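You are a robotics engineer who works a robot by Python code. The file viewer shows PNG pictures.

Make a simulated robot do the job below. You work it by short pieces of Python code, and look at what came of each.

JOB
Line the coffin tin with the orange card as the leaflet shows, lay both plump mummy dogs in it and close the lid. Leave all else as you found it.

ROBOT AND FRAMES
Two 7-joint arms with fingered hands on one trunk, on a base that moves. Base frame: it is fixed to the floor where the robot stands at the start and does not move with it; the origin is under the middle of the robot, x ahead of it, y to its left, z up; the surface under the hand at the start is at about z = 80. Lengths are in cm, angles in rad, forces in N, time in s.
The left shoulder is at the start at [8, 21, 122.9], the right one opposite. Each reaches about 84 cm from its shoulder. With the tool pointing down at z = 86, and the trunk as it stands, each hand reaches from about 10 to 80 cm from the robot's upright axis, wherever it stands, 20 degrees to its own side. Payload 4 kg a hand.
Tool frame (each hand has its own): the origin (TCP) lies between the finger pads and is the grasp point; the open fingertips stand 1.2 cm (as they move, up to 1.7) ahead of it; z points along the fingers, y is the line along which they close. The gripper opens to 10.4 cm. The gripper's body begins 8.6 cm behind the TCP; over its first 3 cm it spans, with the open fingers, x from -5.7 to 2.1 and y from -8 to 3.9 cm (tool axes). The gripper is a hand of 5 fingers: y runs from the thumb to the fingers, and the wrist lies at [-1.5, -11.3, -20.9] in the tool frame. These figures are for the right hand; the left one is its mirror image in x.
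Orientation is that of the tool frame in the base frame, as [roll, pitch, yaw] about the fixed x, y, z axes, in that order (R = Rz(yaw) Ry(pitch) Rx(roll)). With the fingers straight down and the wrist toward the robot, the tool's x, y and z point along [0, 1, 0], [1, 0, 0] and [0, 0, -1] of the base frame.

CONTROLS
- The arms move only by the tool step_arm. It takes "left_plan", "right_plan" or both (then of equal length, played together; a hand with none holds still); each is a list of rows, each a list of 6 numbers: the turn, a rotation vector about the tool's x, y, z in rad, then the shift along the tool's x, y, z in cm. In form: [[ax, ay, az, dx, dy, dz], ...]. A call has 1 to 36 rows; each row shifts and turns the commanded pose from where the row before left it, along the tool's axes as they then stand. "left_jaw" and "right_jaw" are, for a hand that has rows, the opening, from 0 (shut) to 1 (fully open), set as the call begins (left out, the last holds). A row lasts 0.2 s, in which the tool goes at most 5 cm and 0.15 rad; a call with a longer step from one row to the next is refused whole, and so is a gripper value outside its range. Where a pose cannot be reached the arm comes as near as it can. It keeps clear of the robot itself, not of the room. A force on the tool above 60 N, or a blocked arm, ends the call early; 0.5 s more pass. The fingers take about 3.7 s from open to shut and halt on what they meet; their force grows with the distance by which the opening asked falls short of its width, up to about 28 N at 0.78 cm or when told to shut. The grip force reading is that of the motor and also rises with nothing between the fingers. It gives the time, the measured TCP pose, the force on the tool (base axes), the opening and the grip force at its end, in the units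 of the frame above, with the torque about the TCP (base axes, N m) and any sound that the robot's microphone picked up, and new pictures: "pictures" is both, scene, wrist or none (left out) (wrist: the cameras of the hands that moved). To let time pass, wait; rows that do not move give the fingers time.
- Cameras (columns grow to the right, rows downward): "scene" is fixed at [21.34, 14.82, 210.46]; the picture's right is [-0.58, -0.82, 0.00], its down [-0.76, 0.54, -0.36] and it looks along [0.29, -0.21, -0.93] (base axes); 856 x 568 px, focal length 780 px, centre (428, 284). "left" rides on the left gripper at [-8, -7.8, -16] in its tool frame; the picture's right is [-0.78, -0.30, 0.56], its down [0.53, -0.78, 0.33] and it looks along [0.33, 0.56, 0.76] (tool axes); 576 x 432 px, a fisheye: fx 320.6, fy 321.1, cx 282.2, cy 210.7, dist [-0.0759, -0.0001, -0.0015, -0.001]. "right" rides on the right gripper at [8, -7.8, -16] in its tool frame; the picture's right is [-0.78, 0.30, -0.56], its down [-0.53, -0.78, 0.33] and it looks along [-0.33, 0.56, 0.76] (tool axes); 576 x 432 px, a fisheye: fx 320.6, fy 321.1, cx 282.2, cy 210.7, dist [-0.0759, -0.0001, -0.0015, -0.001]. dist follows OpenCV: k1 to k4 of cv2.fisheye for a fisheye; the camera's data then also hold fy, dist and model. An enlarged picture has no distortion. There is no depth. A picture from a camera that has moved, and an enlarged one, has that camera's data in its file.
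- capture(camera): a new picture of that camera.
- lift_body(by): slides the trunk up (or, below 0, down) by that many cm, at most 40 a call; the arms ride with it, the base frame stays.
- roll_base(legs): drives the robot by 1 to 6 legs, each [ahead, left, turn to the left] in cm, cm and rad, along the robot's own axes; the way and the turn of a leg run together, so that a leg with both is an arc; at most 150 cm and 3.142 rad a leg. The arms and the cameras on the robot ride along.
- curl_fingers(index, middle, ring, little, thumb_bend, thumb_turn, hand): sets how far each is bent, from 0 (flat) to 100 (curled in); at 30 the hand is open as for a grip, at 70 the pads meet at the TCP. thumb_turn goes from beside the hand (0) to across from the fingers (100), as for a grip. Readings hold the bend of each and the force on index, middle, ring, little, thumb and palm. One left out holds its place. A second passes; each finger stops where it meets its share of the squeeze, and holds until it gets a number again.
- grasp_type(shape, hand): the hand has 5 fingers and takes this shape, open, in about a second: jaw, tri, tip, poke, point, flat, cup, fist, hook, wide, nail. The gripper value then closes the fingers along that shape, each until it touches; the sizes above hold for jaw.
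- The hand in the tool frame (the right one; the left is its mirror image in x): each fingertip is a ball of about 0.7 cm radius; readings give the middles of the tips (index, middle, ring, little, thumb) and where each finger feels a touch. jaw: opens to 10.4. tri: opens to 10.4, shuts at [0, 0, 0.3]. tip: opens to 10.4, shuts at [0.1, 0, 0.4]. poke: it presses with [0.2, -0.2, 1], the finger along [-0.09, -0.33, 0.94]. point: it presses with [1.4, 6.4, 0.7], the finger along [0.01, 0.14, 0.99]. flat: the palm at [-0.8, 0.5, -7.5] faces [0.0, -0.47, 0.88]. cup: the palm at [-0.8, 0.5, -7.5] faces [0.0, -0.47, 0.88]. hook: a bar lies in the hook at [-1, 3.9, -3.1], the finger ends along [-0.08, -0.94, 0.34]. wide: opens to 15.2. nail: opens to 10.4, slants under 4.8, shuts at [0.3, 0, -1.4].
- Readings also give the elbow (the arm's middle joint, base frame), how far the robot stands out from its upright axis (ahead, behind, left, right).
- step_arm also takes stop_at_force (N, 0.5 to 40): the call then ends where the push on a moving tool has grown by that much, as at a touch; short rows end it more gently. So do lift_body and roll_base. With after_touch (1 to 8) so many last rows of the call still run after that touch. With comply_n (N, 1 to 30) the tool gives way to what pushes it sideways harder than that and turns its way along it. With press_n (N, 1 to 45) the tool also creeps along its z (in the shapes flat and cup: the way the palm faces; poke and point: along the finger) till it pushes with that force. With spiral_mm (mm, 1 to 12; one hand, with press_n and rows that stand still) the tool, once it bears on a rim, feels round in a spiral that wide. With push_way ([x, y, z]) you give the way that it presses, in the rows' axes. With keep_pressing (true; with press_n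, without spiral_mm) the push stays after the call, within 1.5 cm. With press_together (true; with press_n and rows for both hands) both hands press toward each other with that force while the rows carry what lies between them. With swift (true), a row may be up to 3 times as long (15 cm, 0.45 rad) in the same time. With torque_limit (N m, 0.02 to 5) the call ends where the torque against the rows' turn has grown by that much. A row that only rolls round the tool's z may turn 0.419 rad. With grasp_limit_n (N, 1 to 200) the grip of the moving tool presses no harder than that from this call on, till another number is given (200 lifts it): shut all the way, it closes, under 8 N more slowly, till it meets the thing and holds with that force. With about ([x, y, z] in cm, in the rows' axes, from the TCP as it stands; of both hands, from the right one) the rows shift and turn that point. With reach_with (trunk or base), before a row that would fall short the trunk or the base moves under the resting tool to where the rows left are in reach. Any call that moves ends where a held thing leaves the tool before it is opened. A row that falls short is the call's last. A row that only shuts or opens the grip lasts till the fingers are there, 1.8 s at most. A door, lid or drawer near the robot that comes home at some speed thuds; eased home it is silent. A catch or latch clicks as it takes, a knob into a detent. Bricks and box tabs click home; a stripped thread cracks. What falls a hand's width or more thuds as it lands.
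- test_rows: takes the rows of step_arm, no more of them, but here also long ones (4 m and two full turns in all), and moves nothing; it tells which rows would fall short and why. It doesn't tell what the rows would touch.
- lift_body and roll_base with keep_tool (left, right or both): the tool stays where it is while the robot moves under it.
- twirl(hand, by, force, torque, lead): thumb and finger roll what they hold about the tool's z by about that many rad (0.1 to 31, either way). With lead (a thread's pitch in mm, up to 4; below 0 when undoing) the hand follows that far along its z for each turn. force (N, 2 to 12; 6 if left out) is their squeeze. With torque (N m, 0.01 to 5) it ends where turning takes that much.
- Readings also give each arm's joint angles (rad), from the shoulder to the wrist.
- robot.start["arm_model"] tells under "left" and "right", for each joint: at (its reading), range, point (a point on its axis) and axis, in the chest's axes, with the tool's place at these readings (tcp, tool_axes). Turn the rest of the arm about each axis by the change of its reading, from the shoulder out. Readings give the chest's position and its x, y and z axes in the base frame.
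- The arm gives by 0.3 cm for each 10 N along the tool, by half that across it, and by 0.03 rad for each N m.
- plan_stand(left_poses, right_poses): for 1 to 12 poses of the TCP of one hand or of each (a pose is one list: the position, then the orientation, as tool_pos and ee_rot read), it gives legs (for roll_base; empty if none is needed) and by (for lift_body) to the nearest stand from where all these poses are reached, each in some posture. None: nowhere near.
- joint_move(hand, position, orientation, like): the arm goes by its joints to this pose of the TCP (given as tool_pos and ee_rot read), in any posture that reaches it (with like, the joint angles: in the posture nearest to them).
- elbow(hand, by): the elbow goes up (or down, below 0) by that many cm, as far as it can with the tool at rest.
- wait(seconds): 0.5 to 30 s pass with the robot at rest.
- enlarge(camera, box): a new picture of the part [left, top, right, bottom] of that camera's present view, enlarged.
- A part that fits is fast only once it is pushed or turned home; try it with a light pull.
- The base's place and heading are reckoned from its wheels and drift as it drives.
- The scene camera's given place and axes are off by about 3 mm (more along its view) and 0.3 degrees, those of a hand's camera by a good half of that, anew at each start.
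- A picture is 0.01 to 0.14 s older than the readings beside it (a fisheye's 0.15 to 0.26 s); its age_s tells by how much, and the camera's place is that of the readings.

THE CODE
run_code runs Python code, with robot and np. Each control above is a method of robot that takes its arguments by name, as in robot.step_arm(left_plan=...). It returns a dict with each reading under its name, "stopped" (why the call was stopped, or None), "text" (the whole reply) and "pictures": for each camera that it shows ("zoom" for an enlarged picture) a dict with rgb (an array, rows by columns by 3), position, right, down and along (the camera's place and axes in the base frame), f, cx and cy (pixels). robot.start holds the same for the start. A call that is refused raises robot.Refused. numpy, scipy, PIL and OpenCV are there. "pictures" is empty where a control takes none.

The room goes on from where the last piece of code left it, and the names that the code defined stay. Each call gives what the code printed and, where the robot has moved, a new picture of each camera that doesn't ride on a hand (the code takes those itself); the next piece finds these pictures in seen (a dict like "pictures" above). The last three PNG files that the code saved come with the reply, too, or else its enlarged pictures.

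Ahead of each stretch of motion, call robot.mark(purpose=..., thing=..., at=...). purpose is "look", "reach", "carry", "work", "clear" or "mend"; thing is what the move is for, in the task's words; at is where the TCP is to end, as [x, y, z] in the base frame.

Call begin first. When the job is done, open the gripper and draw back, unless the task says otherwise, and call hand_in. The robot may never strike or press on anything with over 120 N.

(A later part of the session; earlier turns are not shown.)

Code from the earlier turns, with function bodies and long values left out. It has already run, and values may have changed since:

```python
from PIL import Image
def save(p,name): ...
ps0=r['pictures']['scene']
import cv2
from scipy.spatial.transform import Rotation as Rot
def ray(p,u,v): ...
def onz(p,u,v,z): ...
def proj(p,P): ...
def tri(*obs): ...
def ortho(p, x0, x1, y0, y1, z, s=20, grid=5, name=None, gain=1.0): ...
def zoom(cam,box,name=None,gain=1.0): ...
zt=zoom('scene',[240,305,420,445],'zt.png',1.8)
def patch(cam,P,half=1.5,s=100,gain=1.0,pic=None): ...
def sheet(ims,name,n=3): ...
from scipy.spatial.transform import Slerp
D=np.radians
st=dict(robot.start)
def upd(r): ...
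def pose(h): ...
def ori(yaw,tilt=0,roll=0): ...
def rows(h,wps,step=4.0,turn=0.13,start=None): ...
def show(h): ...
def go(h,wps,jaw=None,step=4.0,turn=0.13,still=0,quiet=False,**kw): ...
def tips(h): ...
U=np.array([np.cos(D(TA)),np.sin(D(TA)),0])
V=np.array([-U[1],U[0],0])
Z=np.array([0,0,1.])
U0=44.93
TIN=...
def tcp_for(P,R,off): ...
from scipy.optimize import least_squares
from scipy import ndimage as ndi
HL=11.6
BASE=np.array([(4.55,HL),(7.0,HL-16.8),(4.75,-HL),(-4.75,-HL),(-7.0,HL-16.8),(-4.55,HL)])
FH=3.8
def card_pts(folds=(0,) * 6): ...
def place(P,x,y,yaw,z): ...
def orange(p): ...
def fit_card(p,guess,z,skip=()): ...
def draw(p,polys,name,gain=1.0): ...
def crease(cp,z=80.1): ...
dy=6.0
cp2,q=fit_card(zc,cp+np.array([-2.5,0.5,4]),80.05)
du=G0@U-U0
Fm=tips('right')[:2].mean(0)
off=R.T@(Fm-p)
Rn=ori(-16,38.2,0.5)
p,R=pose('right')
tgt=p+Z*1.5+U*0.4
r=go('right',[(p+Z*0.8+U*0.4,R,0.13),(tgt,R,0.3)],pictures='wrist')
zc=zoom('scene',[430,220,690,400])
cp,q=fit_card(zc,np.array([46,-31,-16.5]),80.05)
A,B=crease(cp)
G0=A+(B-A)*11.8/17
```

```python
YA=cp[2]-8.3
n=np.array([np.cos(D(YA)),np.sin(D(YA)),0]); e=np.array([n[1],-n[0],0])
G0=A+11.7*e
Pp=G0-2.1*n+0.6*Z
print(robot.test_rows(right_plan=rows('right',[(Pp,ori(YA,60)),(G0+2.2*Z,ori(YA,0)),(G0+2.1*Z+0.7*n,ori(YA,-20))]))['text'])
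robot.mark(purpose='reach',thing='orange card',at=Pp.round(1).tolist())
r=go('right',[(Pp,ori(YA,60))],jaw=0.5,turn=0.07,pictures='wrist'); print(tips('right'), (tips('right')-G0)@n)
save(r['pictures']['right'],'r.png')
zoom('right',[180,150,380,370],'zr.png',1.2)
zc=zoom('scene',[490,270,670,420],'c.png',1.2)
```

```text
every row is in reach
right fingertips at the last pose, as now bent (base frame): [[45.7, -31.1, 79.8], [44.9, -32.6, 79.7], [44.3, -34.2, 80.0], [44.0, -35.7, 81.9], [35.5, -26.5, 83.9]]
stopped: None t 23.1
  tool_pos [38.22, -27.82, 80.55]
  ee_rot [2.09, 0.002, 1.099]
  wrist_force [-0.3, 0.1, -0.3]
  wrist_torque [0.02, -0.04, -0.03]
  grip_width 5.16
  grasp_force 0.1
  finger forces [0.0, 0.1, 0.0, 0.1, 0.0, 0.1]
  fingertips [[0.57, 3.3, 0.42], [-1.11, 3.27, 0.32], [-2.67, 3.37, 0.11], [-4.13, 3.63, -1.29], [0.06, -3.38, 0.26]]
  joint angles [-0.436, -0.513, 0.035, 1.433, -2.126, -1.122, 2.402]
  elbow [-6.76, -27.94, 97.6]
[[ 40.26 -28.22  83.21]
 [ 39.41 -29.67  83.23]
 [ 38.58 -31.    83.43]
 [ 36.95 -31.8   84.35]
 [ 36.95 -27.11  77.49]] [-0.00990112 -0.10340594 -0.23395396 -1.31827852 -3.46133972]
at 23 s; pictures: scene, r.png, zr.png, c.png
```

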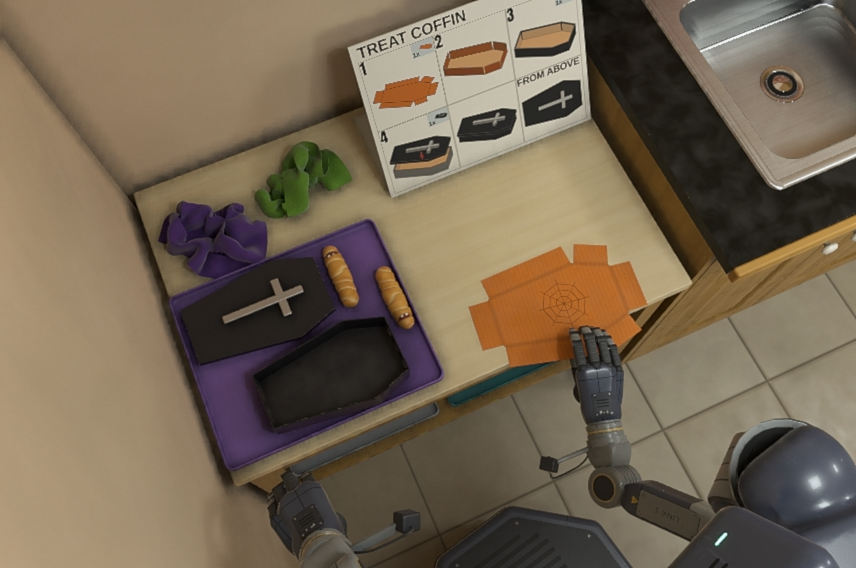

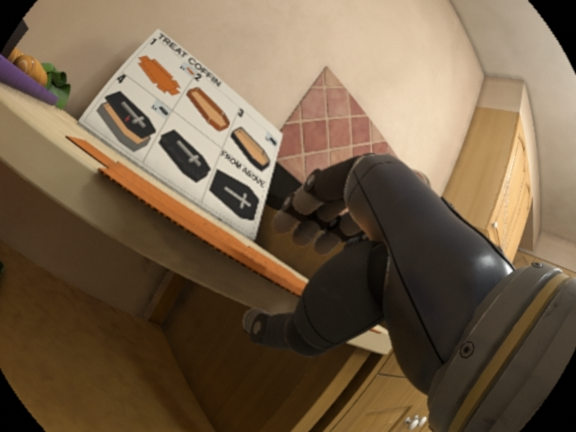

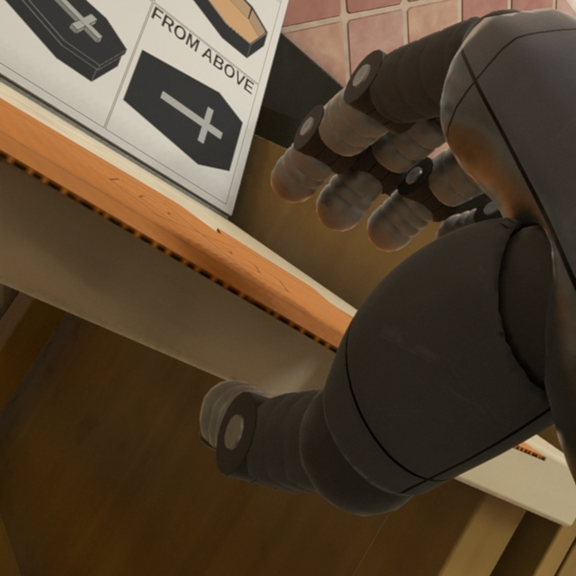

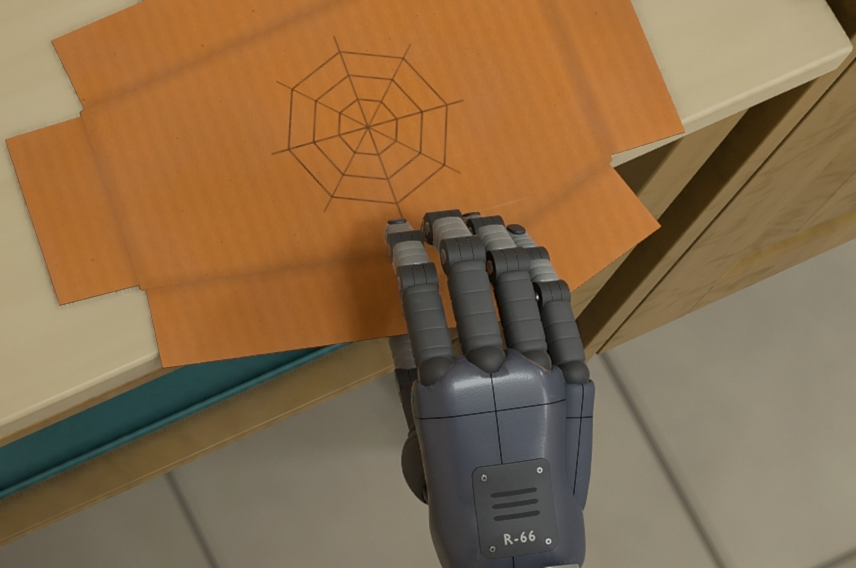

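```python
Pp=G0-1.9*n+0.6*Z
robot.mark(purpose='reach',thing='orange card',at=Pp.round(1).tolist())
r=go('right',[(Pp,ori(YA,60))],jaw=0.0,still=11,grasp_limit_n=16,pictures='wrist'); print(tips('right'), (tips('right')-G0)@n)
pr=r['pictures']['right']; save(pr,'r.png')
zr=zoom('right',[180,150,380,370],'zr.png',1.2)
zc=zoom('scene',[430,220,690,400])
draw(zc,[(place(card_pts(),*cp,80.05),(0,255,255))],'c.png')
```

```text
stopped: None t 26.0
  tool_pos [38.24, -27.96, 80.82]
  ee_rot [2.094, 0.005, 1.097]
  wrist_force [-0.9, 0.0, 1.6]
  wrist_torque [-0.16, 0.01, 0.04]
  grip_width 0.14
  grasp_force 16.0
  finger forces [7.9, 1.7, 4.5, 0.1, 12.8, 0.0]
  fingertips [[0.42, 0.37, 0.39], [-1.11, 0.31, 0.26], [-2.8, 0.31, -0.01], [-4.2, 0.2, -1.22], [0.06, -0.92, 0.16]]
  joint angles [-0.435, -0.518, 0.04, 1.447, -2.121, -1.107, 2.391]
  elbow [-6.77, -28.04, 97.93]
  left_mean force: [0.01, 0.09, -0.08]
  right_mean force: [-0.06, -0.01, 0.25]
  right_touch: [[0.39, -0.14, 0.49], [-1.11, -0.11, 0.39], [-2.63, -0.21, 0.19], -, [-0.02, -0.49, -0.22]]
[[ 38.9  -27.82  80.94]
 [ 38.07 -29.12  80.96]
 [ 37.09 -30.52  81.11]
 [ 35.47 -31.26  81.62]
 [ 37.98 -27.76  79.94]] [-1.40239294 -1.54664925 -1.7786357  -2.88148185 -2.24814595]
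at 26 s; pictures: scene, r.png, zr.png, c.png
```

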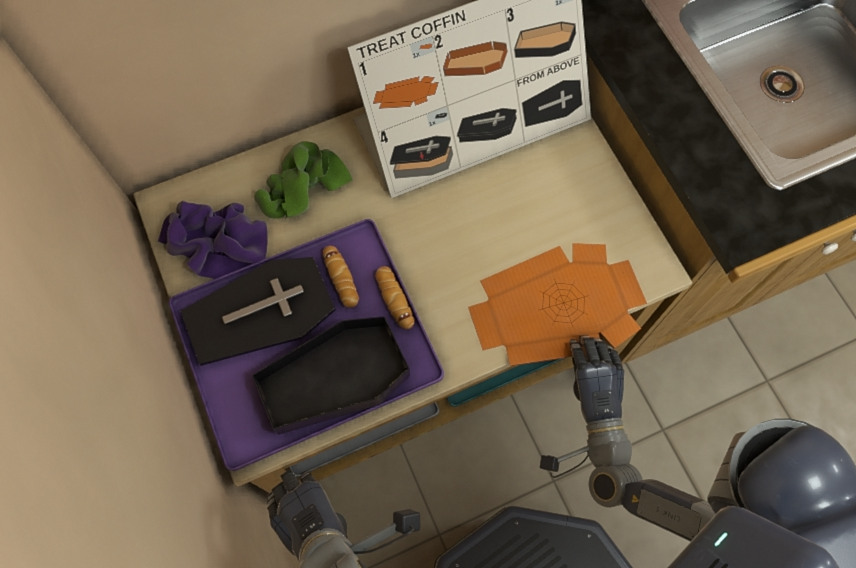

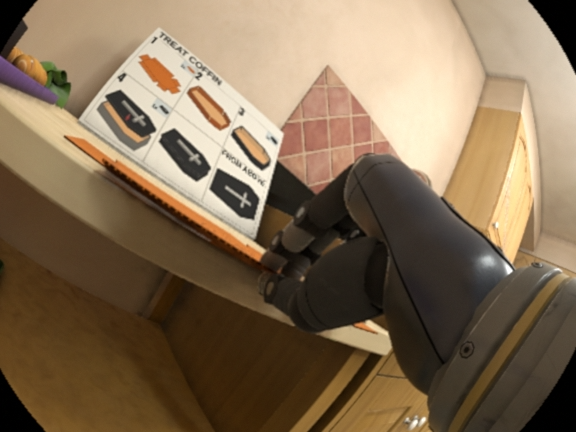

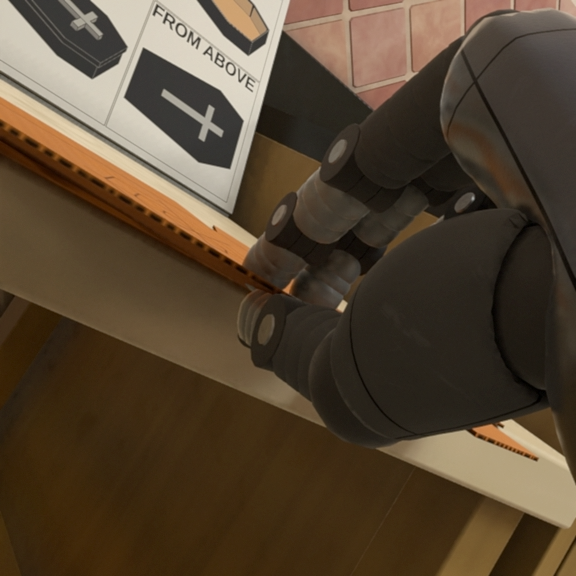

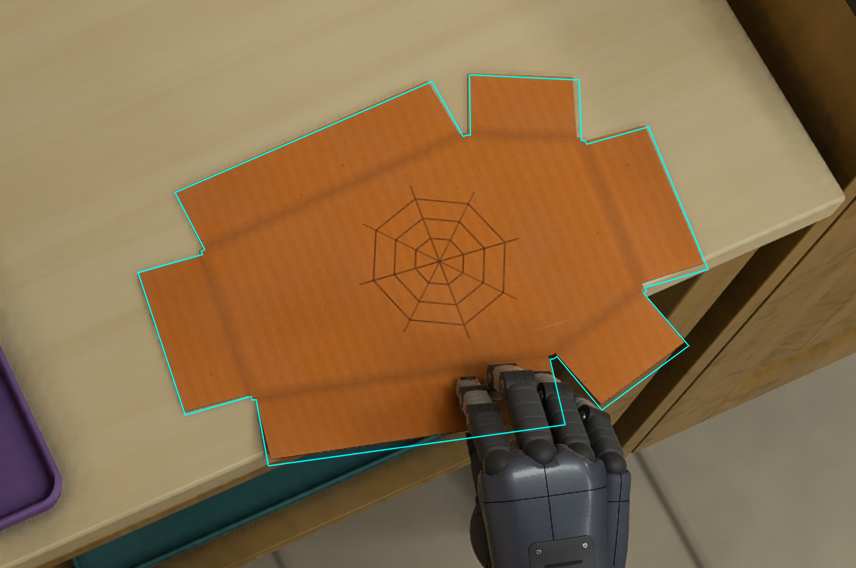

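```python
PIN=np.array([0,-0.3,0.15])
def foldpose(t,lag=12,rad=1.95):
    ph=D(90-t-lag); R=ori(YA,t)
    return (tcp_for(G0+rad*(-np.cos(ph)*n+np.sin(ph)*Z)+0.05*Z,R,PIN),R)
wp=[foldpose(t) for t in np.arange(54,5,-6)]
robot.mark(purpose='work',thing='orange card',at=wp[-1][0].round(1).tolist())
r=go('right',wp,still=3,pictures='wrist'); print(tips('right'), (tips('right')-G0)@n)
pr=r['pictures']['right']; save(pr,'r.png')
zl=zoom('left',[500,0,576,140],'zl.png',1.4)
zc=zoom('scene',[430,220,690,400])
draw(zc,[(place(card_pts((0,0,0,0,70,0)),*cp,80.05),(0,255,255))],'c.png')
```

```text
stopped: None t 28.5
  tool_pos [39.68, -28.54, 82.19]
  ee_rot [3.033, 0.0, 1.099]
  wrist_force [0.7, 0.5, 1.7]
  wrist_torque [-0.05, -0.07, 0.01]
  grip_width 0.03
  grasp_force 15.6
  finger forces [9.4, 1.0, 3.1, 0.0, 12.7, 0.1]
  fingertips [[0.76, 0.41, 0.35], [-1.09, 0.29, 0.24], [-2.71, 0.04, -0.16], [-4.2, 0.2, -1.22], [0.13, -0.89, 0.19]]
  joint angles [-0.274, -0.298, 0.326, 2.023, -0.251, -1.061, 0.513]
  elbow [-2.48, -22.9, 94.93]
  left_mean force: [-0.16, 0.14, -0.1]
  right_mean force: [0.37, -0.3, 1.4]
  right_touch: [[0.74, -0.03, 0.45], [-1.05, -0.19, 0.37], [-2.68, -0.39, 0.06], -, [0.13, -0.51, -0.18]]
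[[ 40.42 -28.07  81.89]
 [ 39.46 -29.65  81.98]
 [ 38.47 -30.96  82.35]
 [ 37.83 -32.31  83.42]
 [ 38.97 -28.03  81.9 ]] [ 0.06387686 -0.06806999 -0.35007624 -0.30248115 -1.24417025]
at 29 s; pictures: scene, r.png, zl.png, c.png
```

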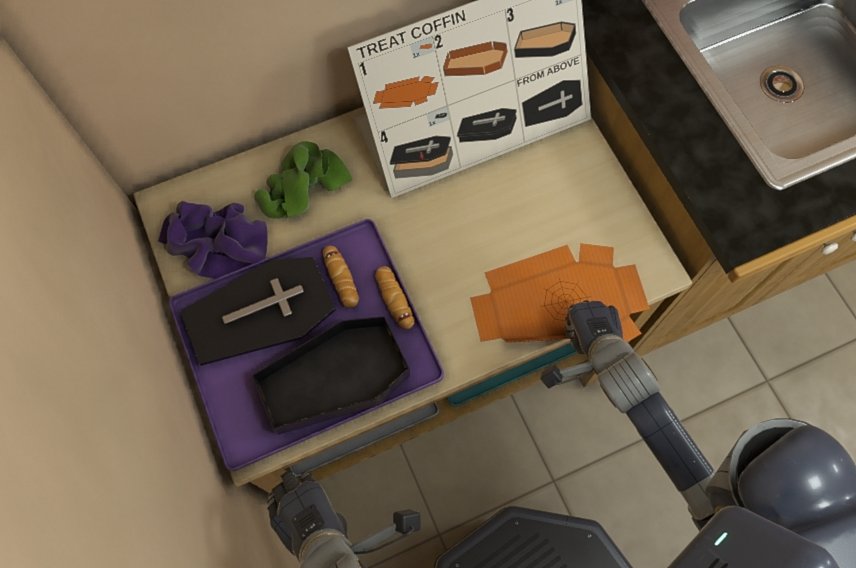

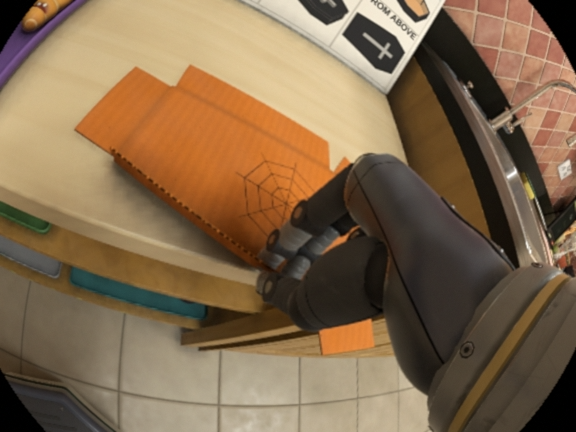

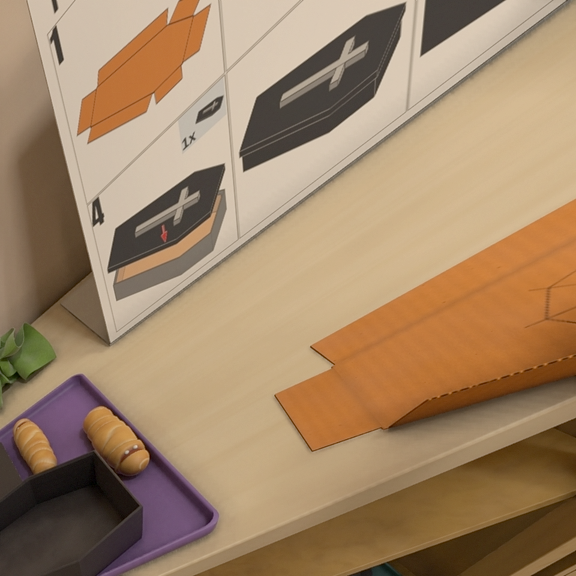

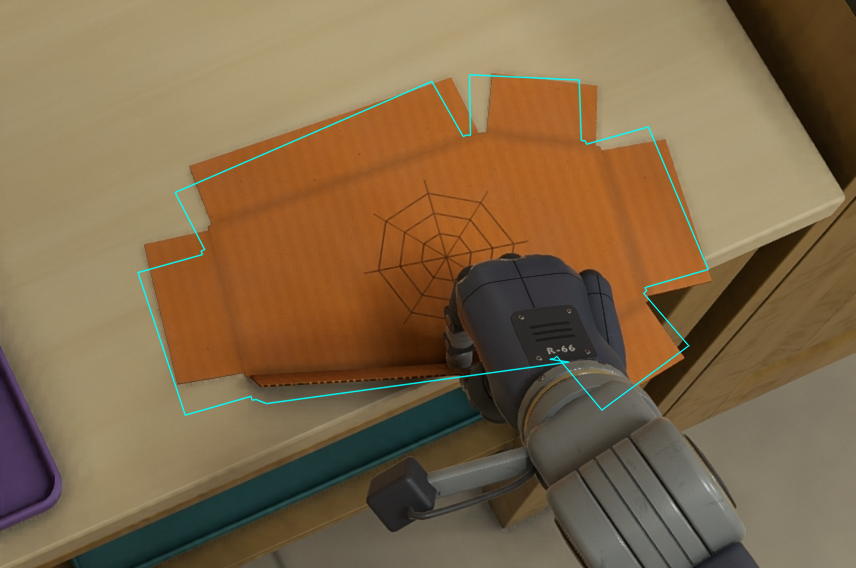

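```python
wp=[foldpose(t,rad=2.0) for t in (0,-6,-11)]
robot.mark(purpose='work',thing='orange card',at=wp[-1][0].round(1).tolist())
r=go('right',wp,quiet=True)
tgt=np.array([43,-23,94.])
robot.mark(purpose='carry',thing='orange card',at=tgt.tolist())
p,R=pose('right')
r=go('right',[(p+Z*3,ori(YA,2),1.0),(tgt,ori(-23,20),1.8)],still=4,pictures='wrist')
pr=r['pictures']['right']; save(pr,'r.png')
pl=robot.capture(camera='left')['pictures']['left']; save(pl,'l.png')
zc=zoom('scene',[420,200,680,380],'c.png')
```

```text
stopped: None t 32.5
  tool_pos [42.99, -22.98, 93.94]
  ee_rot [2.793, 0.003, 1.17]
  wrist_force [0.7, -0.3, -0.2]
  wrist_torque [0.0, 0.01, 0.0]
  grip_width 0.13
  grasp_force 15.8
  finger forces [8.8, 1.1, 2.0, 0.0, 11.8, 0.0]
  fingertips [[0.55, 0.41, 0.41], [-1.07, 0.34, 0.12], [-2.75, -0.08, -0.08], [-4.2, 0.2, -1.22], [0.11, -0.86, 0.29]]
  joint angles [-0.401, -0.176, 0.176, 2.241, -0.534, -1.236, 0.597]
  elbow [1.22, -23.27, 93.74]
  left_mean force: [0.08, -0.28, -0.01]
  right_mean force: [-0.14, 0.24, 0.21]
  right_touch: [[0.6, 0.01, 0.41], [-1.05, -0.23, 0.07], [-2.58, -0.6, -0.1], -, [-0.05, -0.28, 0.16]]
at 33 s; pictures: scene, r.png, l.png, c.png
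```

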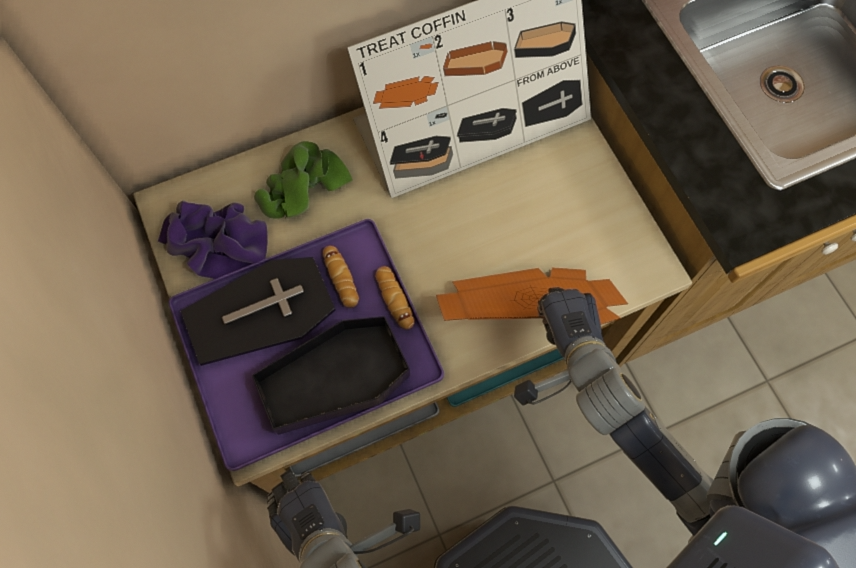

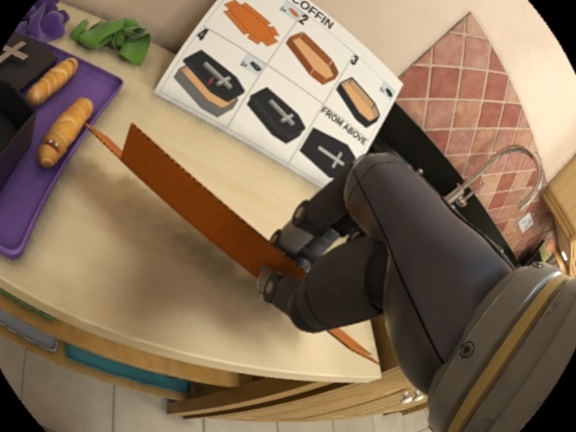

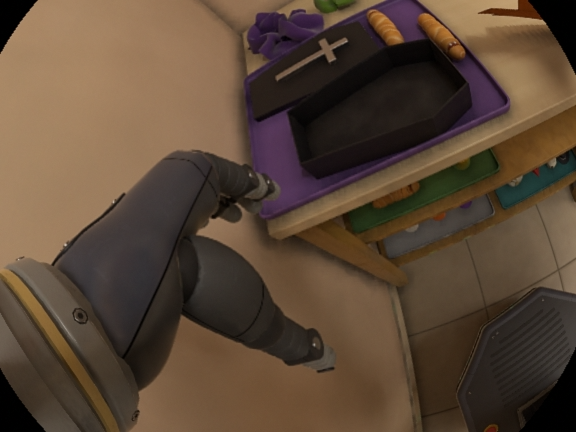

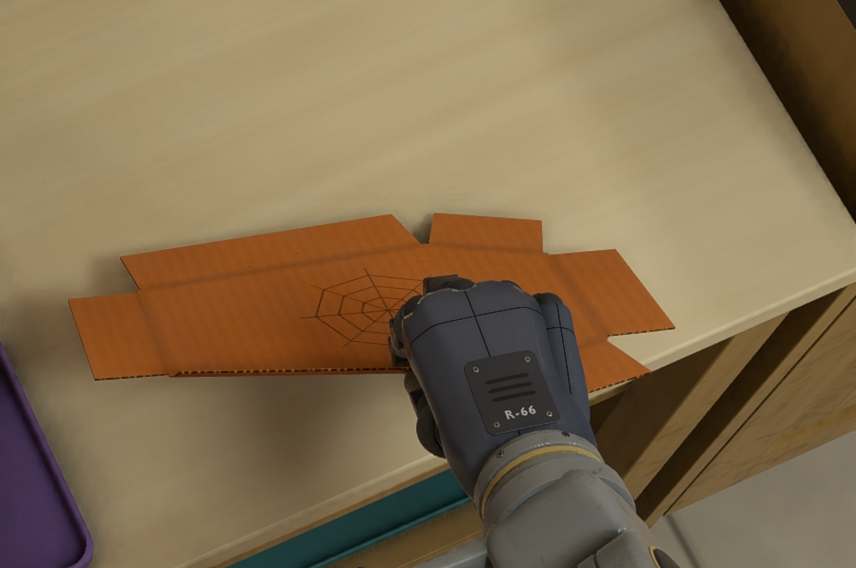

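```python
def card_world(x,folds=None):
    f=[0,0,0,0,x[6],0] if folds is None else folds
    return card_pts(f)@Rot.from_euler('xyz',x[3:6],degrees=True).as_matrix().T+x[:3]
def fit6(obs,x0,extra=None):
    def f(x):
        P=card_world(x); res=[]
        for p,d in obs:
            for i,uv in d.items():
                o,dd=ray(p,*uv); v=P[i]-o; res+=list(v-dd*(v@dd))
        if extra: res+=list(extra(x,P))
        return np.array(res)
    s=least_squares(f,np.array(x0,float)); return s.x,np.abs(s.fun).max()
# indices: edge i -> 5i corner, 5i+2 / 5i+3 flap's outer corners
obs=[(zc,{0:(137,292),2:(121,256),3:(391,214),7:(433,213),8:(541,221),10:(546,253),12:(615,250),13:(675,328),15:(607,337),17:(650,372),25:(170,375),27:(95,379),28:(68,299)}),(pr,{23:(133,123),24:(122,159),27:(86,124),17:(377,362)})]
x,err=fit6(obs,[47,-26,88,0,40,-25,35]); print(x.round(2),err)
P=card_world(x); print(P[[2,3,7,8,12,13,17,18,20,22,23,25,27,28]].round(2))
p,R=pose('right'); print(((P[[20,25,22,23]]-p)@R).round(2))
```

```text
[ 47.97 -24.96  87.94   6.67  40.17 -23.83  33.89] 0.2646929397218045
[[ 59.4  -17.05  83.61]
 [ 53.38 -32.16  80.62]
 [ 52.18 -34.06  80.56]
 [ 47.9  -38.66  81.39]
 [ 43.9  -39.88  83.65]
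 [ 37.57 -37.08  89.49]
 [ 36.15 -33.47  92.24]
 [ 37.49 -27.57  94.13]
 [ 40.63 -27.36  91.99]
 [ 39.93 -26.59  95.65]
 [ 49.29 -12.96  95.57]
 [ 50.24 -13.36  91.9 ]
 [ 52.18 -10.09  92.1 ]
 [ 58.23 -12.77  86.51]]
[[-4.95 -1.1   1.69]
 [11.69  2.06  2.88]
 [-4.52 -0.74 -2.08]
 [11.68  2.34 -0.92]]
at 33 s; pictures: none, as the robot has not moved
```

```python
def both(wl,wr,n):
    def res(h,wps):
        p,R=pose(h); ps=[p]+[np.array(w[0],float) for w in wps]; Rs=[R]+[w[1] for w in wps]
        s=np.cumsum([0]+[max(np.linalg.norm(ps[i+1]-ps[i]),20*np.linalg.norm(Rot.from_matrix(Rs[i].T@Rs[i+1]).as_rotvec())) for i in range(len(wps))]); s/=s[-1]
        sl=Slerp(s,Rot.from_matrix(np.array(Rs))); ts=np.linspace(0,1,n+1)[1:]; ts=0.5*ts+0.5*(3*ts**2-2*ts**3)
        return rows(h,[(np.array([np.interp(t,s,np.array(ps)[:,k]) for k in range(3)]),sl(min(t,1)).as_matrix()) for t in ts],step=5,turn=0.15)
    return (res('left',wl) if wl else None),(res('right',wr) if wr else None)
lp,rp=both([([21,26,76],ori(-5))],[([44,-21,99],ori(-18,38,-3)),([46,-16,101],ori(-14,52,-7))],12)
print(len(lp),len(rp))
print(robot.test_rows(left_plan=lp,right_plan=rp)['text'])
rp2=rows('right',[([51,9,98],ori(-14,52,-7)),([50,10,87],ori(-14,52,-7))],start=(np.array([46,-16,101.]),ori(-14,52,-7)))
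print(robot.test_rows(left_plan=lp+[[0.]*6]*len(rp2),right_plan=rp+rp2)['text'])
```

```text
12 12
every row is in reach
left fingertips at the last pose, as now bent (base frame): [[26.6, 24.8, 75.7], [26.8, 26.5, 75.6], [27.1, 28.2, 76.0], [26.9, 29.7, 77.9], [15.0, 26.5, 75.8]]
right fingertips at the last pose, as now bent (base frame): [[46.8, -15.6, 100.9], [46.1, -17.1, 101.2], [45.3, -18.6, 101.2], [44.3, -19.7, 102.3], [45.8, -15.9, 100.1]]
every row is in reach
left fingertips at the last pose, as now bent (base frame): [[26.6, 24.8, 75.7], [26.8, 26.5, 75.6], [27.1, 28.2, 76.0], [26.9, 29.7, 77.9], [15.0, 26.5, 75.8]]
right fingertips at the last pose, as now bent (base frame): [[50.8, 10.3, 86.9], [50.2, 8.8, 87.2], [49.4, 7.4, 87.2], [48.4, 6.2, 88.3], [49.8, 10.0, 86.1]]
at 33 s; pictures: scene
```

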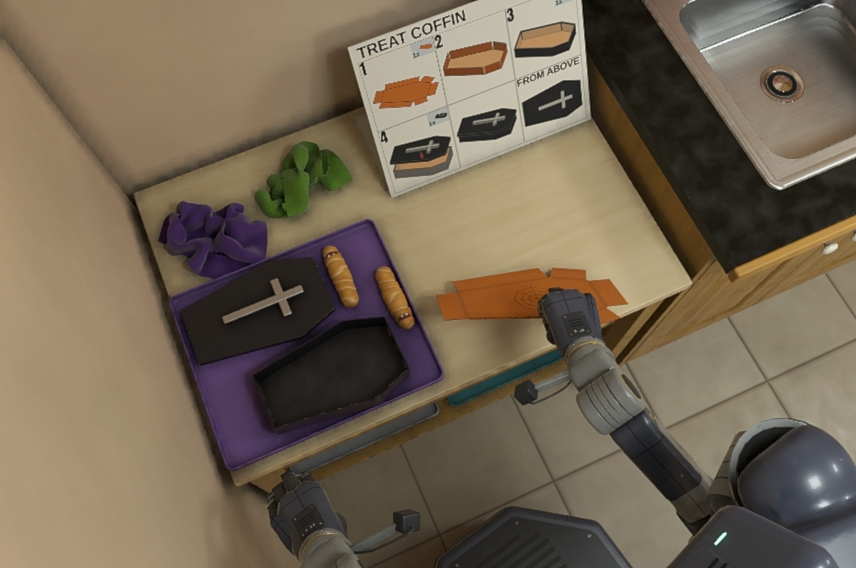

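```python
lp,rp=both([([21,26,76],ori(-5))],[([44,-21,99],ori(-18,38,-3)),([46,-16,101],ori(-12,52,-6))],12)
robot.mark(purpose='carry',thing='orange card',at=[46,-16,101])
r=upd(robot.step_arm(left_plan=lp,right_plan=rp)); show('right'); print(st['left_tool_pos'],st['left_elbow'],st['chest position'])
pr=robot.capture(camera='right')['pictures']['right']; save(pr,'r.png')
zc=zoom('scene',[380,180,640,360],'c.png')
```

```text
stopped: None t 35.4
  tool_pos [46.08, -15.97, 100.8]
  ee_rot [2.232, 0.107, 1.359]
  wrist_force [1.0, -0.7, -0.5]
  wrist_torque [-0.02, 0.0, -0.01]
  grip_width 0.12
  grasp_force 15.7
  finger forces [8.6, 1.1, 1.9, 0.0, 11.7, 0.1]
  fingertips [[0.55, 0.41, 0.41], [-1.07, 0.34, 0.12], [-2.75, -0.08, -0.08], [-4.2, 0.2, -1.22], [0.11, -0.86, 0.29]]
  joint angles [-0.578, -0.311, 0.028, 2.149, -1.278, -0.812, 1.075]
  elbow [-1.3, -27.24, 94.62]
  right_touch: [[0.59, 0.0, 0.44], [-1.04, -0.28, 0.09], [-2.64, -0.54, -0.19], -, [-0.02, -0.31, 0.16]]
[20.8, 26.01, 76.05] [-17.5, 19.95, 107.06] [0.05, -0.06, 122.89]
at 35 s; pictures: scene, r.png, c.png
```

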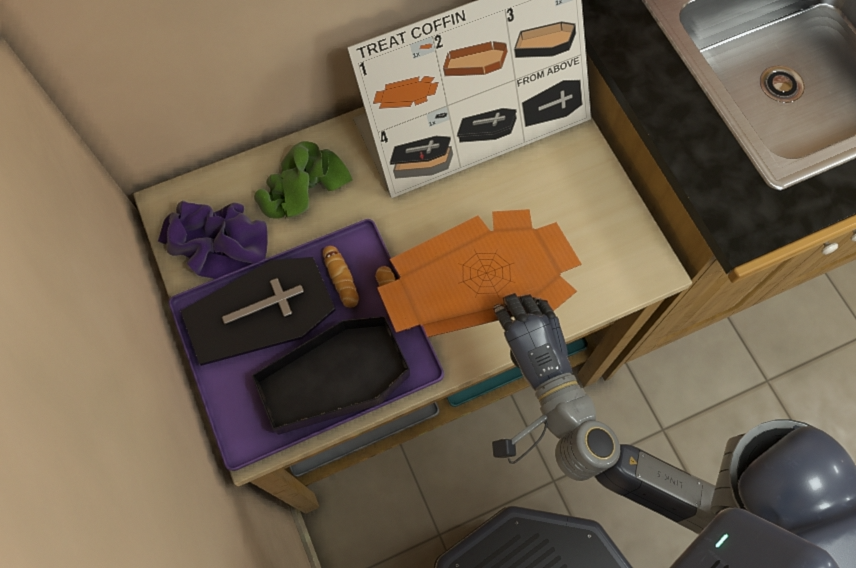

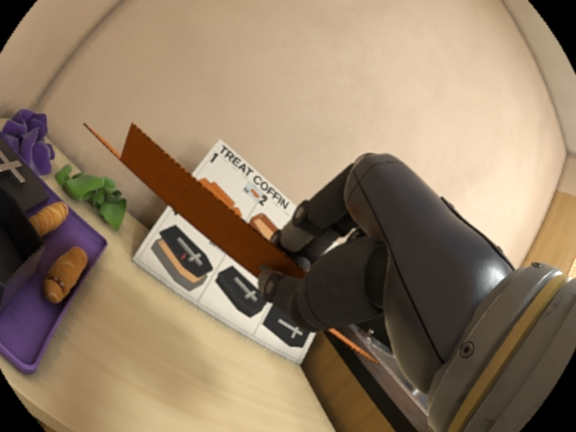

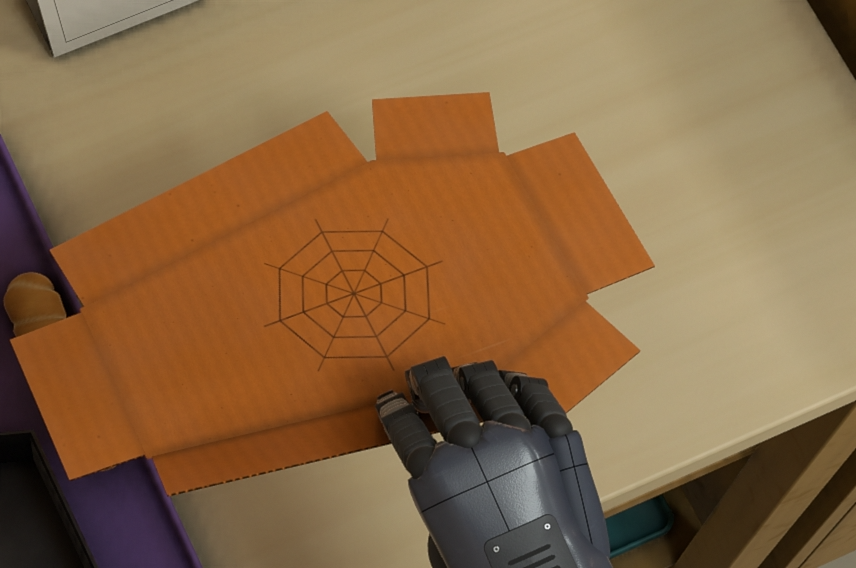

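```python
obs=[(zc,{0:(82,308),2:(50,249),3:(327,112),5:(371,161),7:(372,100),8:(489,92),10:(503,152),12:(575,133),13:(655,266),15:(589,297),17:(640,351),25:(146,458),27:(70,479),28:(10,340),23:(171,495)}),(pr,{23:(133,123),24:(121,159),27:(84,123),17:(377,362)})]
x,err=fit6(obs,[52,-18,97,0,10,-15,35]); print(x.round(2),err)
P=card_world(x); print(P[[2,3,7,8,12,13,17,18,20,22,23,25,27,28]].round(2))
p,R=pose('right'); print(((P[[20,25,22,23]]-p)@R).round(2))
Rc=Rot.from_euler('xyz',x[3:6],degrees=True).as_matrix()
Rtc=R.T@Rc; ptc=R.T@(x[:3]-p)
T=np.array([TIN[k] for k in ['footfar','shfar','headfar','headnear','shnear','footnear']])
def fit2(B,T):
    s=least_squares(lambda q:(place(np.c_[B,np.zeros(len(B))],*q,0)[:,:2]-T).ravel(),[*T.mean(0),-10]); return s.x
tin=fit2(BASE*np.array([1.03,1.017]),T); print('tin',tin)
def hand_for(pos,eul):
    Rc=Rot.from_euler('xyz',eul,degrees=True).as_matrix(); Rh=Rc@Rtc.T; return np.array(pos,float)-Rh@ptc,Rh
def ytr(R):
    s=least_squares(lambda q:(ori(*q)-R).ravel(),[0,20,0]); return s.x.round(1)
ph,Rh=hand_for([tin[0],tin[1],85.8],[0,0,tin[2]]); print(ph,ytr(Rh))
print('tips',(ph+np.array(st['right_fingertips'])@Rh.T).round(2))
```

```text
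[ 53.31 -17.55  98.29   1.49  11.01 -13.21  30.5 ] 0.31738774681428694
[[ 64.07  -7.82  97.  ]
 [ 62.53 -24.27  96.13]
 [ 61.8  -26.39  96.11]
 [ 58.39 -31.74  96.36]
 [ 54.04 -33.54  97.03]
 [ 45.39 -31.5   98.76]
 [ 42.32 -27.96  99.57]
 [ 41.71 -21.67 100.13]
 [ 45.41 -21.03  99.49]
 [ 42.85 -19.78 102.02]
 [ 48.95  -4.4  101.98]
 [ 51.67  -5.25  99.46]
 [ 52.77  -1.61  99.51]
 [ 61.04  -3.55  97.86]]
[[-4.92 -1.2   1.45]
 [11.73  1.9   2.59]
 [-4.51 -0.86 -2.32]
 [11.72  2.16 -1.21]]
tin [ 57.41858906   8.96134985 -10.24703319]
[49.78437495 10.25307201 86.85284029] [-10.4  63.2  -7.7]
tips [[50.43 10.71 86.96]
 [49.86  9.2  87.24]
 [49.19  7.59 87.19]
 [48.07  6.43 88.14]
 [49.66 10.26 85.95]]
at 35 s; pictures: none, as the robot has not moved
```

```python
Pc=place(card_pts(),tin[0],tin[1],tin[2],85.8); Ac,Bc=Pc[25],Pc[20]; ec=(Ac-Bc)/np.linalg.norm(Ac-Bc)
Rr=Rot.from_rotvec(ec*D(7)).as_matrix()
Rh2=Rr@Rh; ph2=Ac+Rr@(ph-Ac); print(ph2,ytr(Rh2))
tgt=ph2+Z*2.6
_,rp=both(None,[([48.5,0,96.5],Rh2),(ph2+np.array([0,-1.5,5.5]),Rh2),(tgt,Rh2)],14)
robot.mark(purpose='carry',thing='orange card',at=ph2.round(1).tolist())
r=upd(robot.step_arm(right_plan=rp)); show('right')
pr=robot.capture(camera='right')['pictures']['right']; save(pr,'r.png')
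zc=zoom('scene',[220,285,440,455])
draw(zc,[(np.c_[T,np.full(6,85.6)],(0,255,255))],'c.png',1.3)
zr=zoom('right',[60,100,400,420],'zr.png',1.8)
```

```text
[49.91642655 10.20877492 87.02442261] [-9.5 56.2 -6.7]
stopped: None t 39.2
  tool_pos [49.84, 10.24, 89.8]
  ee_rot [2.163, 0.119, 1.405]
  wrist_force [0.5, 1.0, 0.3]
  wrist_torque [0.0, 0.0, 0.01]
  grip_width 0.0
  grasp_force 16.0
  finger forces [10.2, 2.7, 1.0, 0.0, 12.6, 0.1]
  fingertips [[0.26, 0.25, 0.41], [-1.02, 0.23, 0.11], [-2.75, -0.08, -0.08], [-4.15, 0.08, -1.21], [-0.09, -0.81, 0.16]]
  joint angles [-0.869, 0.363, -0.311, 1.094, -1.55, -1.316, 1.6]
  elbow [13.94, -14.74, 94.06]
  right_touch: [[0.2, -0.05, 0.24], [-0.76, -0.17, 0.23], [-2.65, -0.55, -0.08], -, [-0.18, -0.38, 0.31]]
at 39 s; pictures: scene, r.png, c.png, zr.png
```

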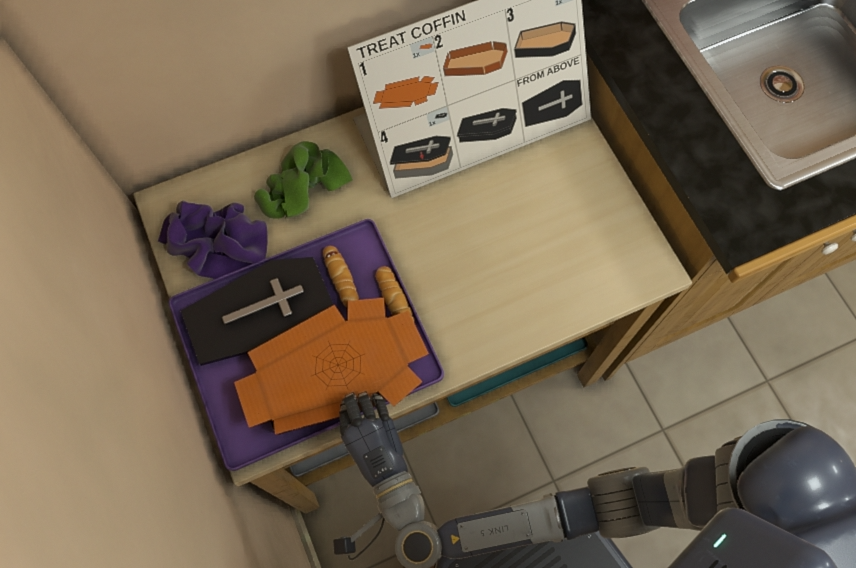

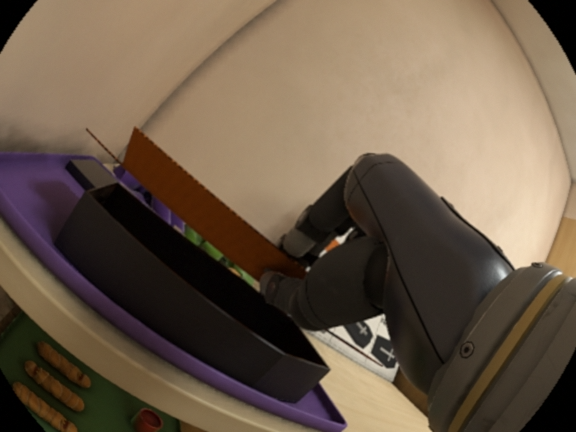

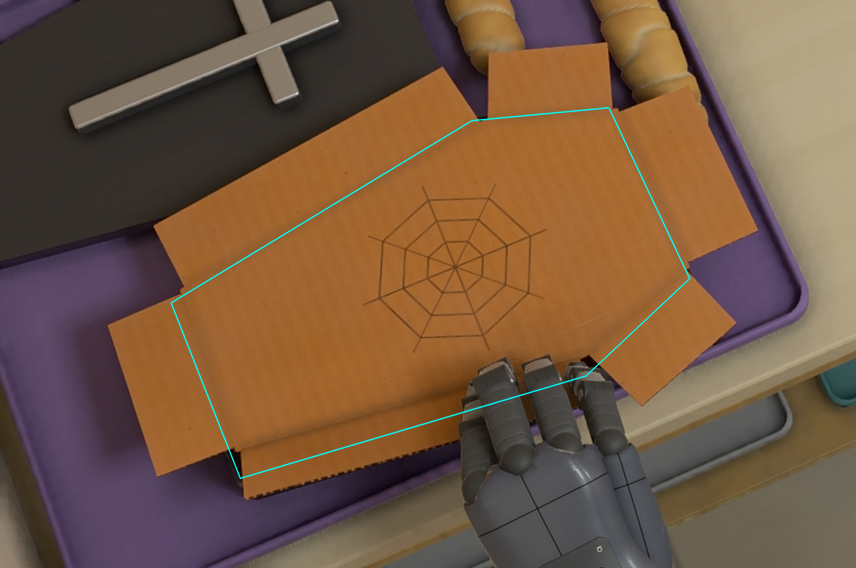

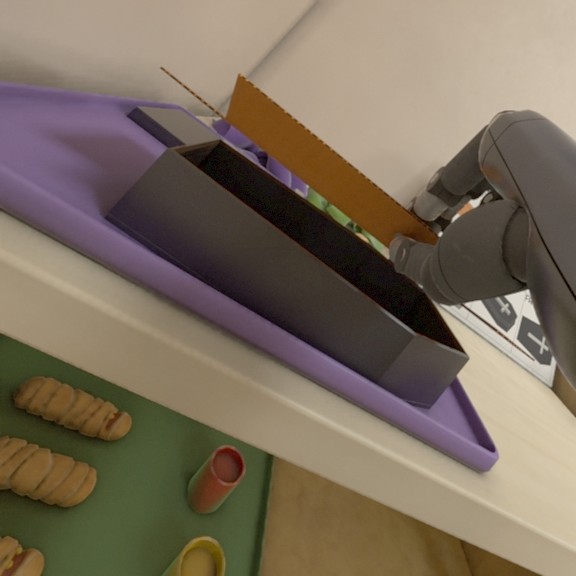

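```python
print('rim footnear',tri((zt,*proj(zt,[54.63,21.62,85.6])[0]),(zr,168,148)))
print('rim headnear',tri((zt,*proj(zt,[50.3,-1.95,85.6])[0]),(zr,469,357)))
print('rim shnear',tri((zt,*proj(zt,[49.17,5.1,85.6])[0]),(zr,416,335)))
print('bot footnear',tri((zt,216,526),(zr,108,215)))
obs=[(zc,{0:(181,291),2:(153,227),3:(442,67),5:(483,118),7:(489,53),8:(607,43),10:(615,108),12:(689,86),13:(758,231),15:(688,265),17:(736,323),18:(642,405),20:(586,356),25:(237,449),27:(157,476),28:(108,326),23:(245,498)}),(zr,{23:(239,74),24:(226,118),27:(161,68)})]
x,err=fit6(obs,[57,9,88,0,8,-10,35]); print(x.round(2),err)
P=card_world(x); print(P[[0,5,10,15,20,25]].round(2))
print(place(card_pts(),tin[0],tin[1],tin[2],85.8)[[0,5,10,15,20,25]].round(2))
```

```text
rim footnear (array([54.71, 21.78, 85.34]), [0.15, 0.15])
rim headnear (array([50.42, -1.94, 85.39]), [0.07, 0.07])
rim shnear (array([49.25,  5.09, 85.35]), [0.03, 0.03])
bot footnear (array([54.8 , 21.77, 80.77]), [0.09, 0.09])
[ 57.39   8.57  87.36   0.5   10.07 -11.65  30.39] 0.2616118400939236
[[64.13 19.02 86.67]
 [63.08  2.08 86.09]
 [59.61 -3.74 86.43]
 [50.45 -1.85 88.09]
 [49.58  4.87 88.54]
 [55.36 20.83 88.26]]
[[63.96 19.57 85.8 ]
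 [63.38  2.6  85.8 ]
 [60.03 -3.3  85.8 ]
 [50.68 -1.61 85.8 ]
 [49.61  5.09 85.8 ]
 [55.   21.19 85.8 ]]
at 39 s; pictures: none, as the robot has not moved
```

```python
ZR=85.35
T=np.array([onz(ps0,*proj(ps0,[*t,85.6])[0],ZR)[:2] for t in T]); tin=fit2(BASE*np.array([1.03,1.017]),T); print(tin)
def align(P,zt_):
    Pt=place(card_pts(),tin[0],tin[1],tin[2],zt_)
    a=P[25]-P[20]; b=Pt[25]-Pt[20]; a/=np.linalg.norm(a); b/=np.linalg.norm(b)
    Rr=Rot.from_rotvec(np.cross(a,b)).as_matrix(); p,R=pose('right')
    return (Pt[25]+Pt[20])/2+Rr@(p-(P[25]+P[20])/2),Rr@R
tp,tR=align(P,85.6); print(tp,ytr(tR))
robot.mark(purpose='carry',thing='orange card',at=tp.round(1).tolist())
r=go('right',[(tp+Z*2.2,tR,0.6),(tp,tR,0.4)],stop_at_force=3,still=3)
pr=robot.capture(camera='right')['pictures']['right']
zc=zoom('scene',[220,285,440,455])
draw(zc,[(np.c_[T,np.full(6,ZR)],(0,255,255))],'c.png',1.3)
zr=zoom('right',[60,100,400,420],'zr.png',1.8)
sheet([patch('scene',np.array([*T[k],ZR]),gain=1.8,pic=ps0,s=120) for k in (0,1,2,5,4,3)],'tin.png')
```

```text
[ 57.49889354   8.94277874 -10.24525977]
[49.81194851 10.42909351 86.94260018] [-8.2 56.2 -5.9]
stopped: None t 41.6
  tool_pos [49.77, 10.42, 86.88]
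  ee_rot [2.156, 0.099, 1.427]
  wrist_force [0.0, -0.5, -0.9]
  wrist_torque [0.03, 0.02, -0.04]
  grip_width 0.0
  grasp_force 15.7
  finger forces [10.2, 2.9, 0.5, 0.0, 12.0, 0.0]
  fingertips [[0.26, 0.25, 0.41], [-1.02, 0.23, 0.11], [-2.85, -0.03, -0.15], [-4.15, 0.08, -1.21], [-0.09, -0.81, 0.16]]
  joint angles [-0.867, 0.361, -0.328, 0.993, -1.583, -1.309, 1.731]
  elbow [14.21, -14.51, 94.33]
  left_mean force: [-0.1, 0.1, 0.46]
  right_mean force: [0.09, -0.16, -0.16]
  right_touch: [[0.22, -0.08, 0.27], [-0.8, -0.24, 0.22], [-2.75, -0.64, -0.08], -, [-0.25, -0.3, 0.3]]
at 42 s; pictures: scene, c.png, zr.png, tin.png
```

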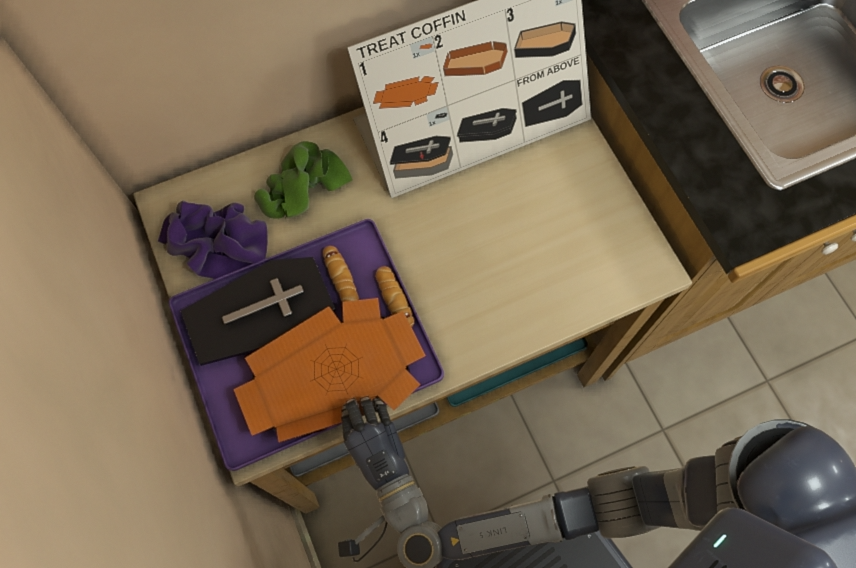

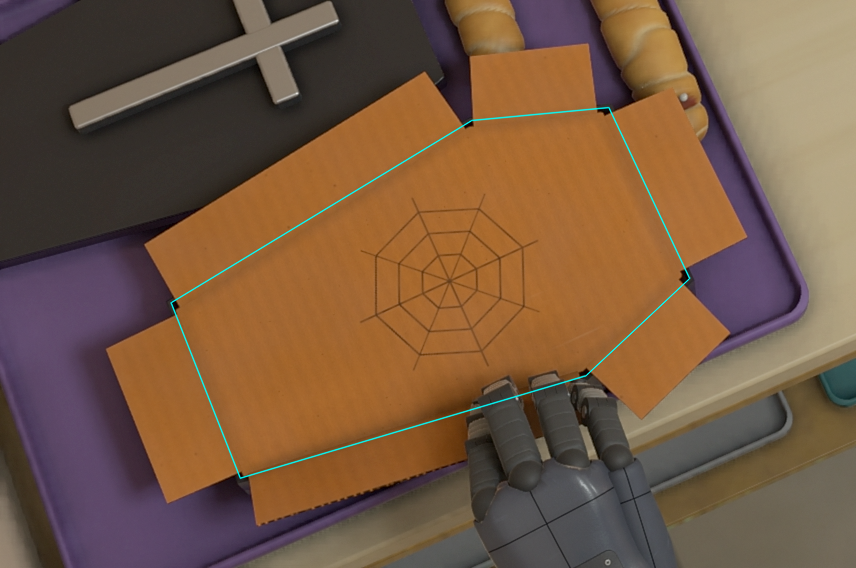

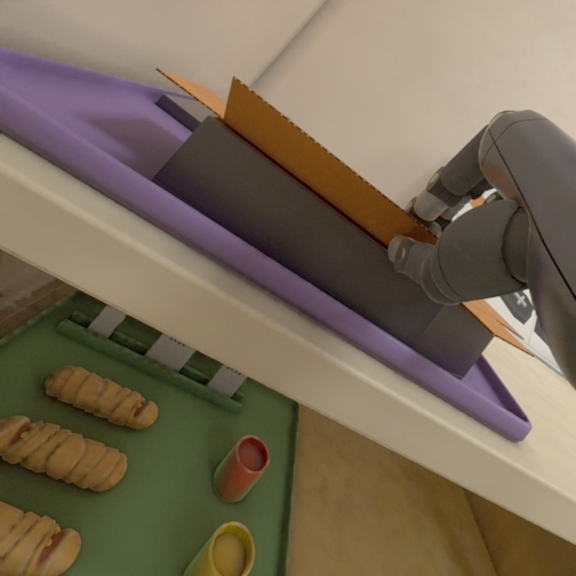

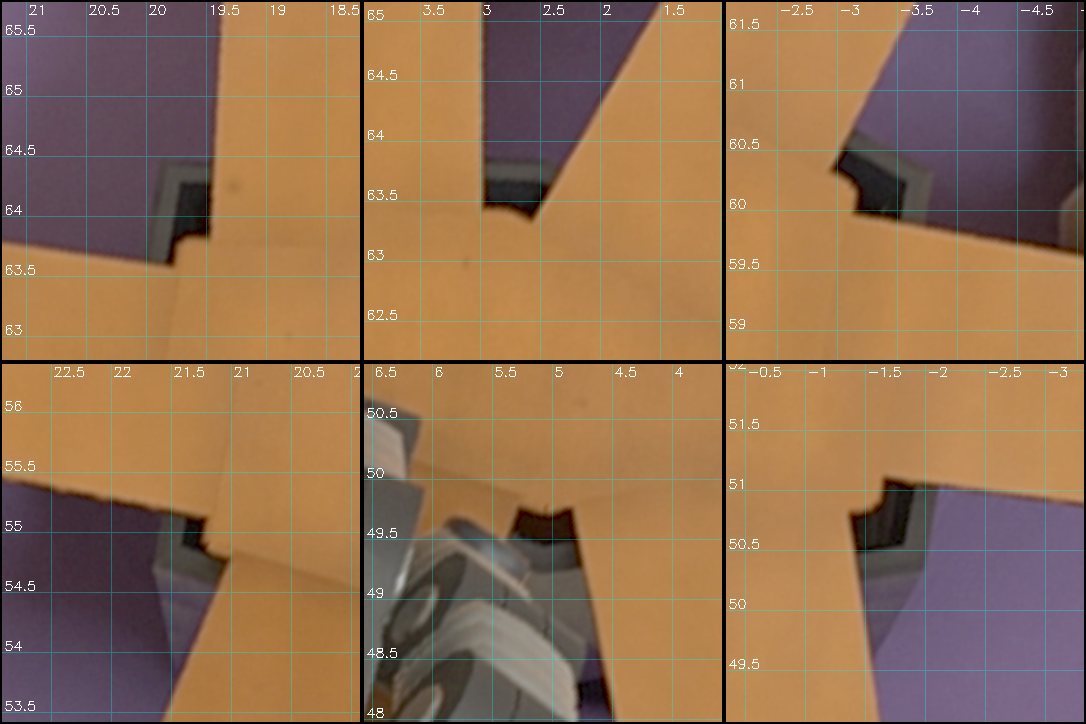

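```python
p,R=pose('right')
tp=p+np.array([0.14,-0.03,-0.15]); tR=Rot.from_euler('z',-0.8,degrees=True).as_matrix()@R
robot.mark(purpose='carry',thing='orange card',at=tp.round(1).tolist())
r=go('right',[(tp,tR)],still=1)
zr=zoom('right',[60,100,400,420],'zr.png',1.8)
def corners(name='tin.png',half=1.5,s=120): sheet([patch('scene',np.array([*T[k],ZR]),half=half,gain=1.8,pic=ps0,s=s) for k in (0,1,2,5,4,3)],name)
corners()
```

```text
stopped: None t 42.1
  tool_pos [50.11, 10.35, 86.75]
  ee_rot [2.156, 0.1, 1.418]
  wrist_force [-1.1, -0.7, 0.2]
  wrist_torque [0.01, -0.01, 0.0]
  grip_width 0.0
  grasp_force 15.8
  finger forces [10.1, 2.9, 0.4, 0.0, 12.0, 0.1]
  fingertips [[0.26, 0.25, 0.41], [-1.02, 0.23, 0.11], [-2.85, -0.03, -0.15], [-4.15, 0.08, -1.21], [-0.09, -0.81, 0.16]]
  joint angles [-0.871, 0.372, -0.326, 0.974, -1.58, -1.319, 1.738]
  elbow [14.47, -14.01, 94.31]
  right_touch: [[0.16, -0.04, 0.3], [-0.82, -0.22, 0.24], [-2.72, -0.56, -0.07], -, [-0.22, -0.27, 0.35]]
at 42 s; pictures: scene, zr.png, tin.png
```

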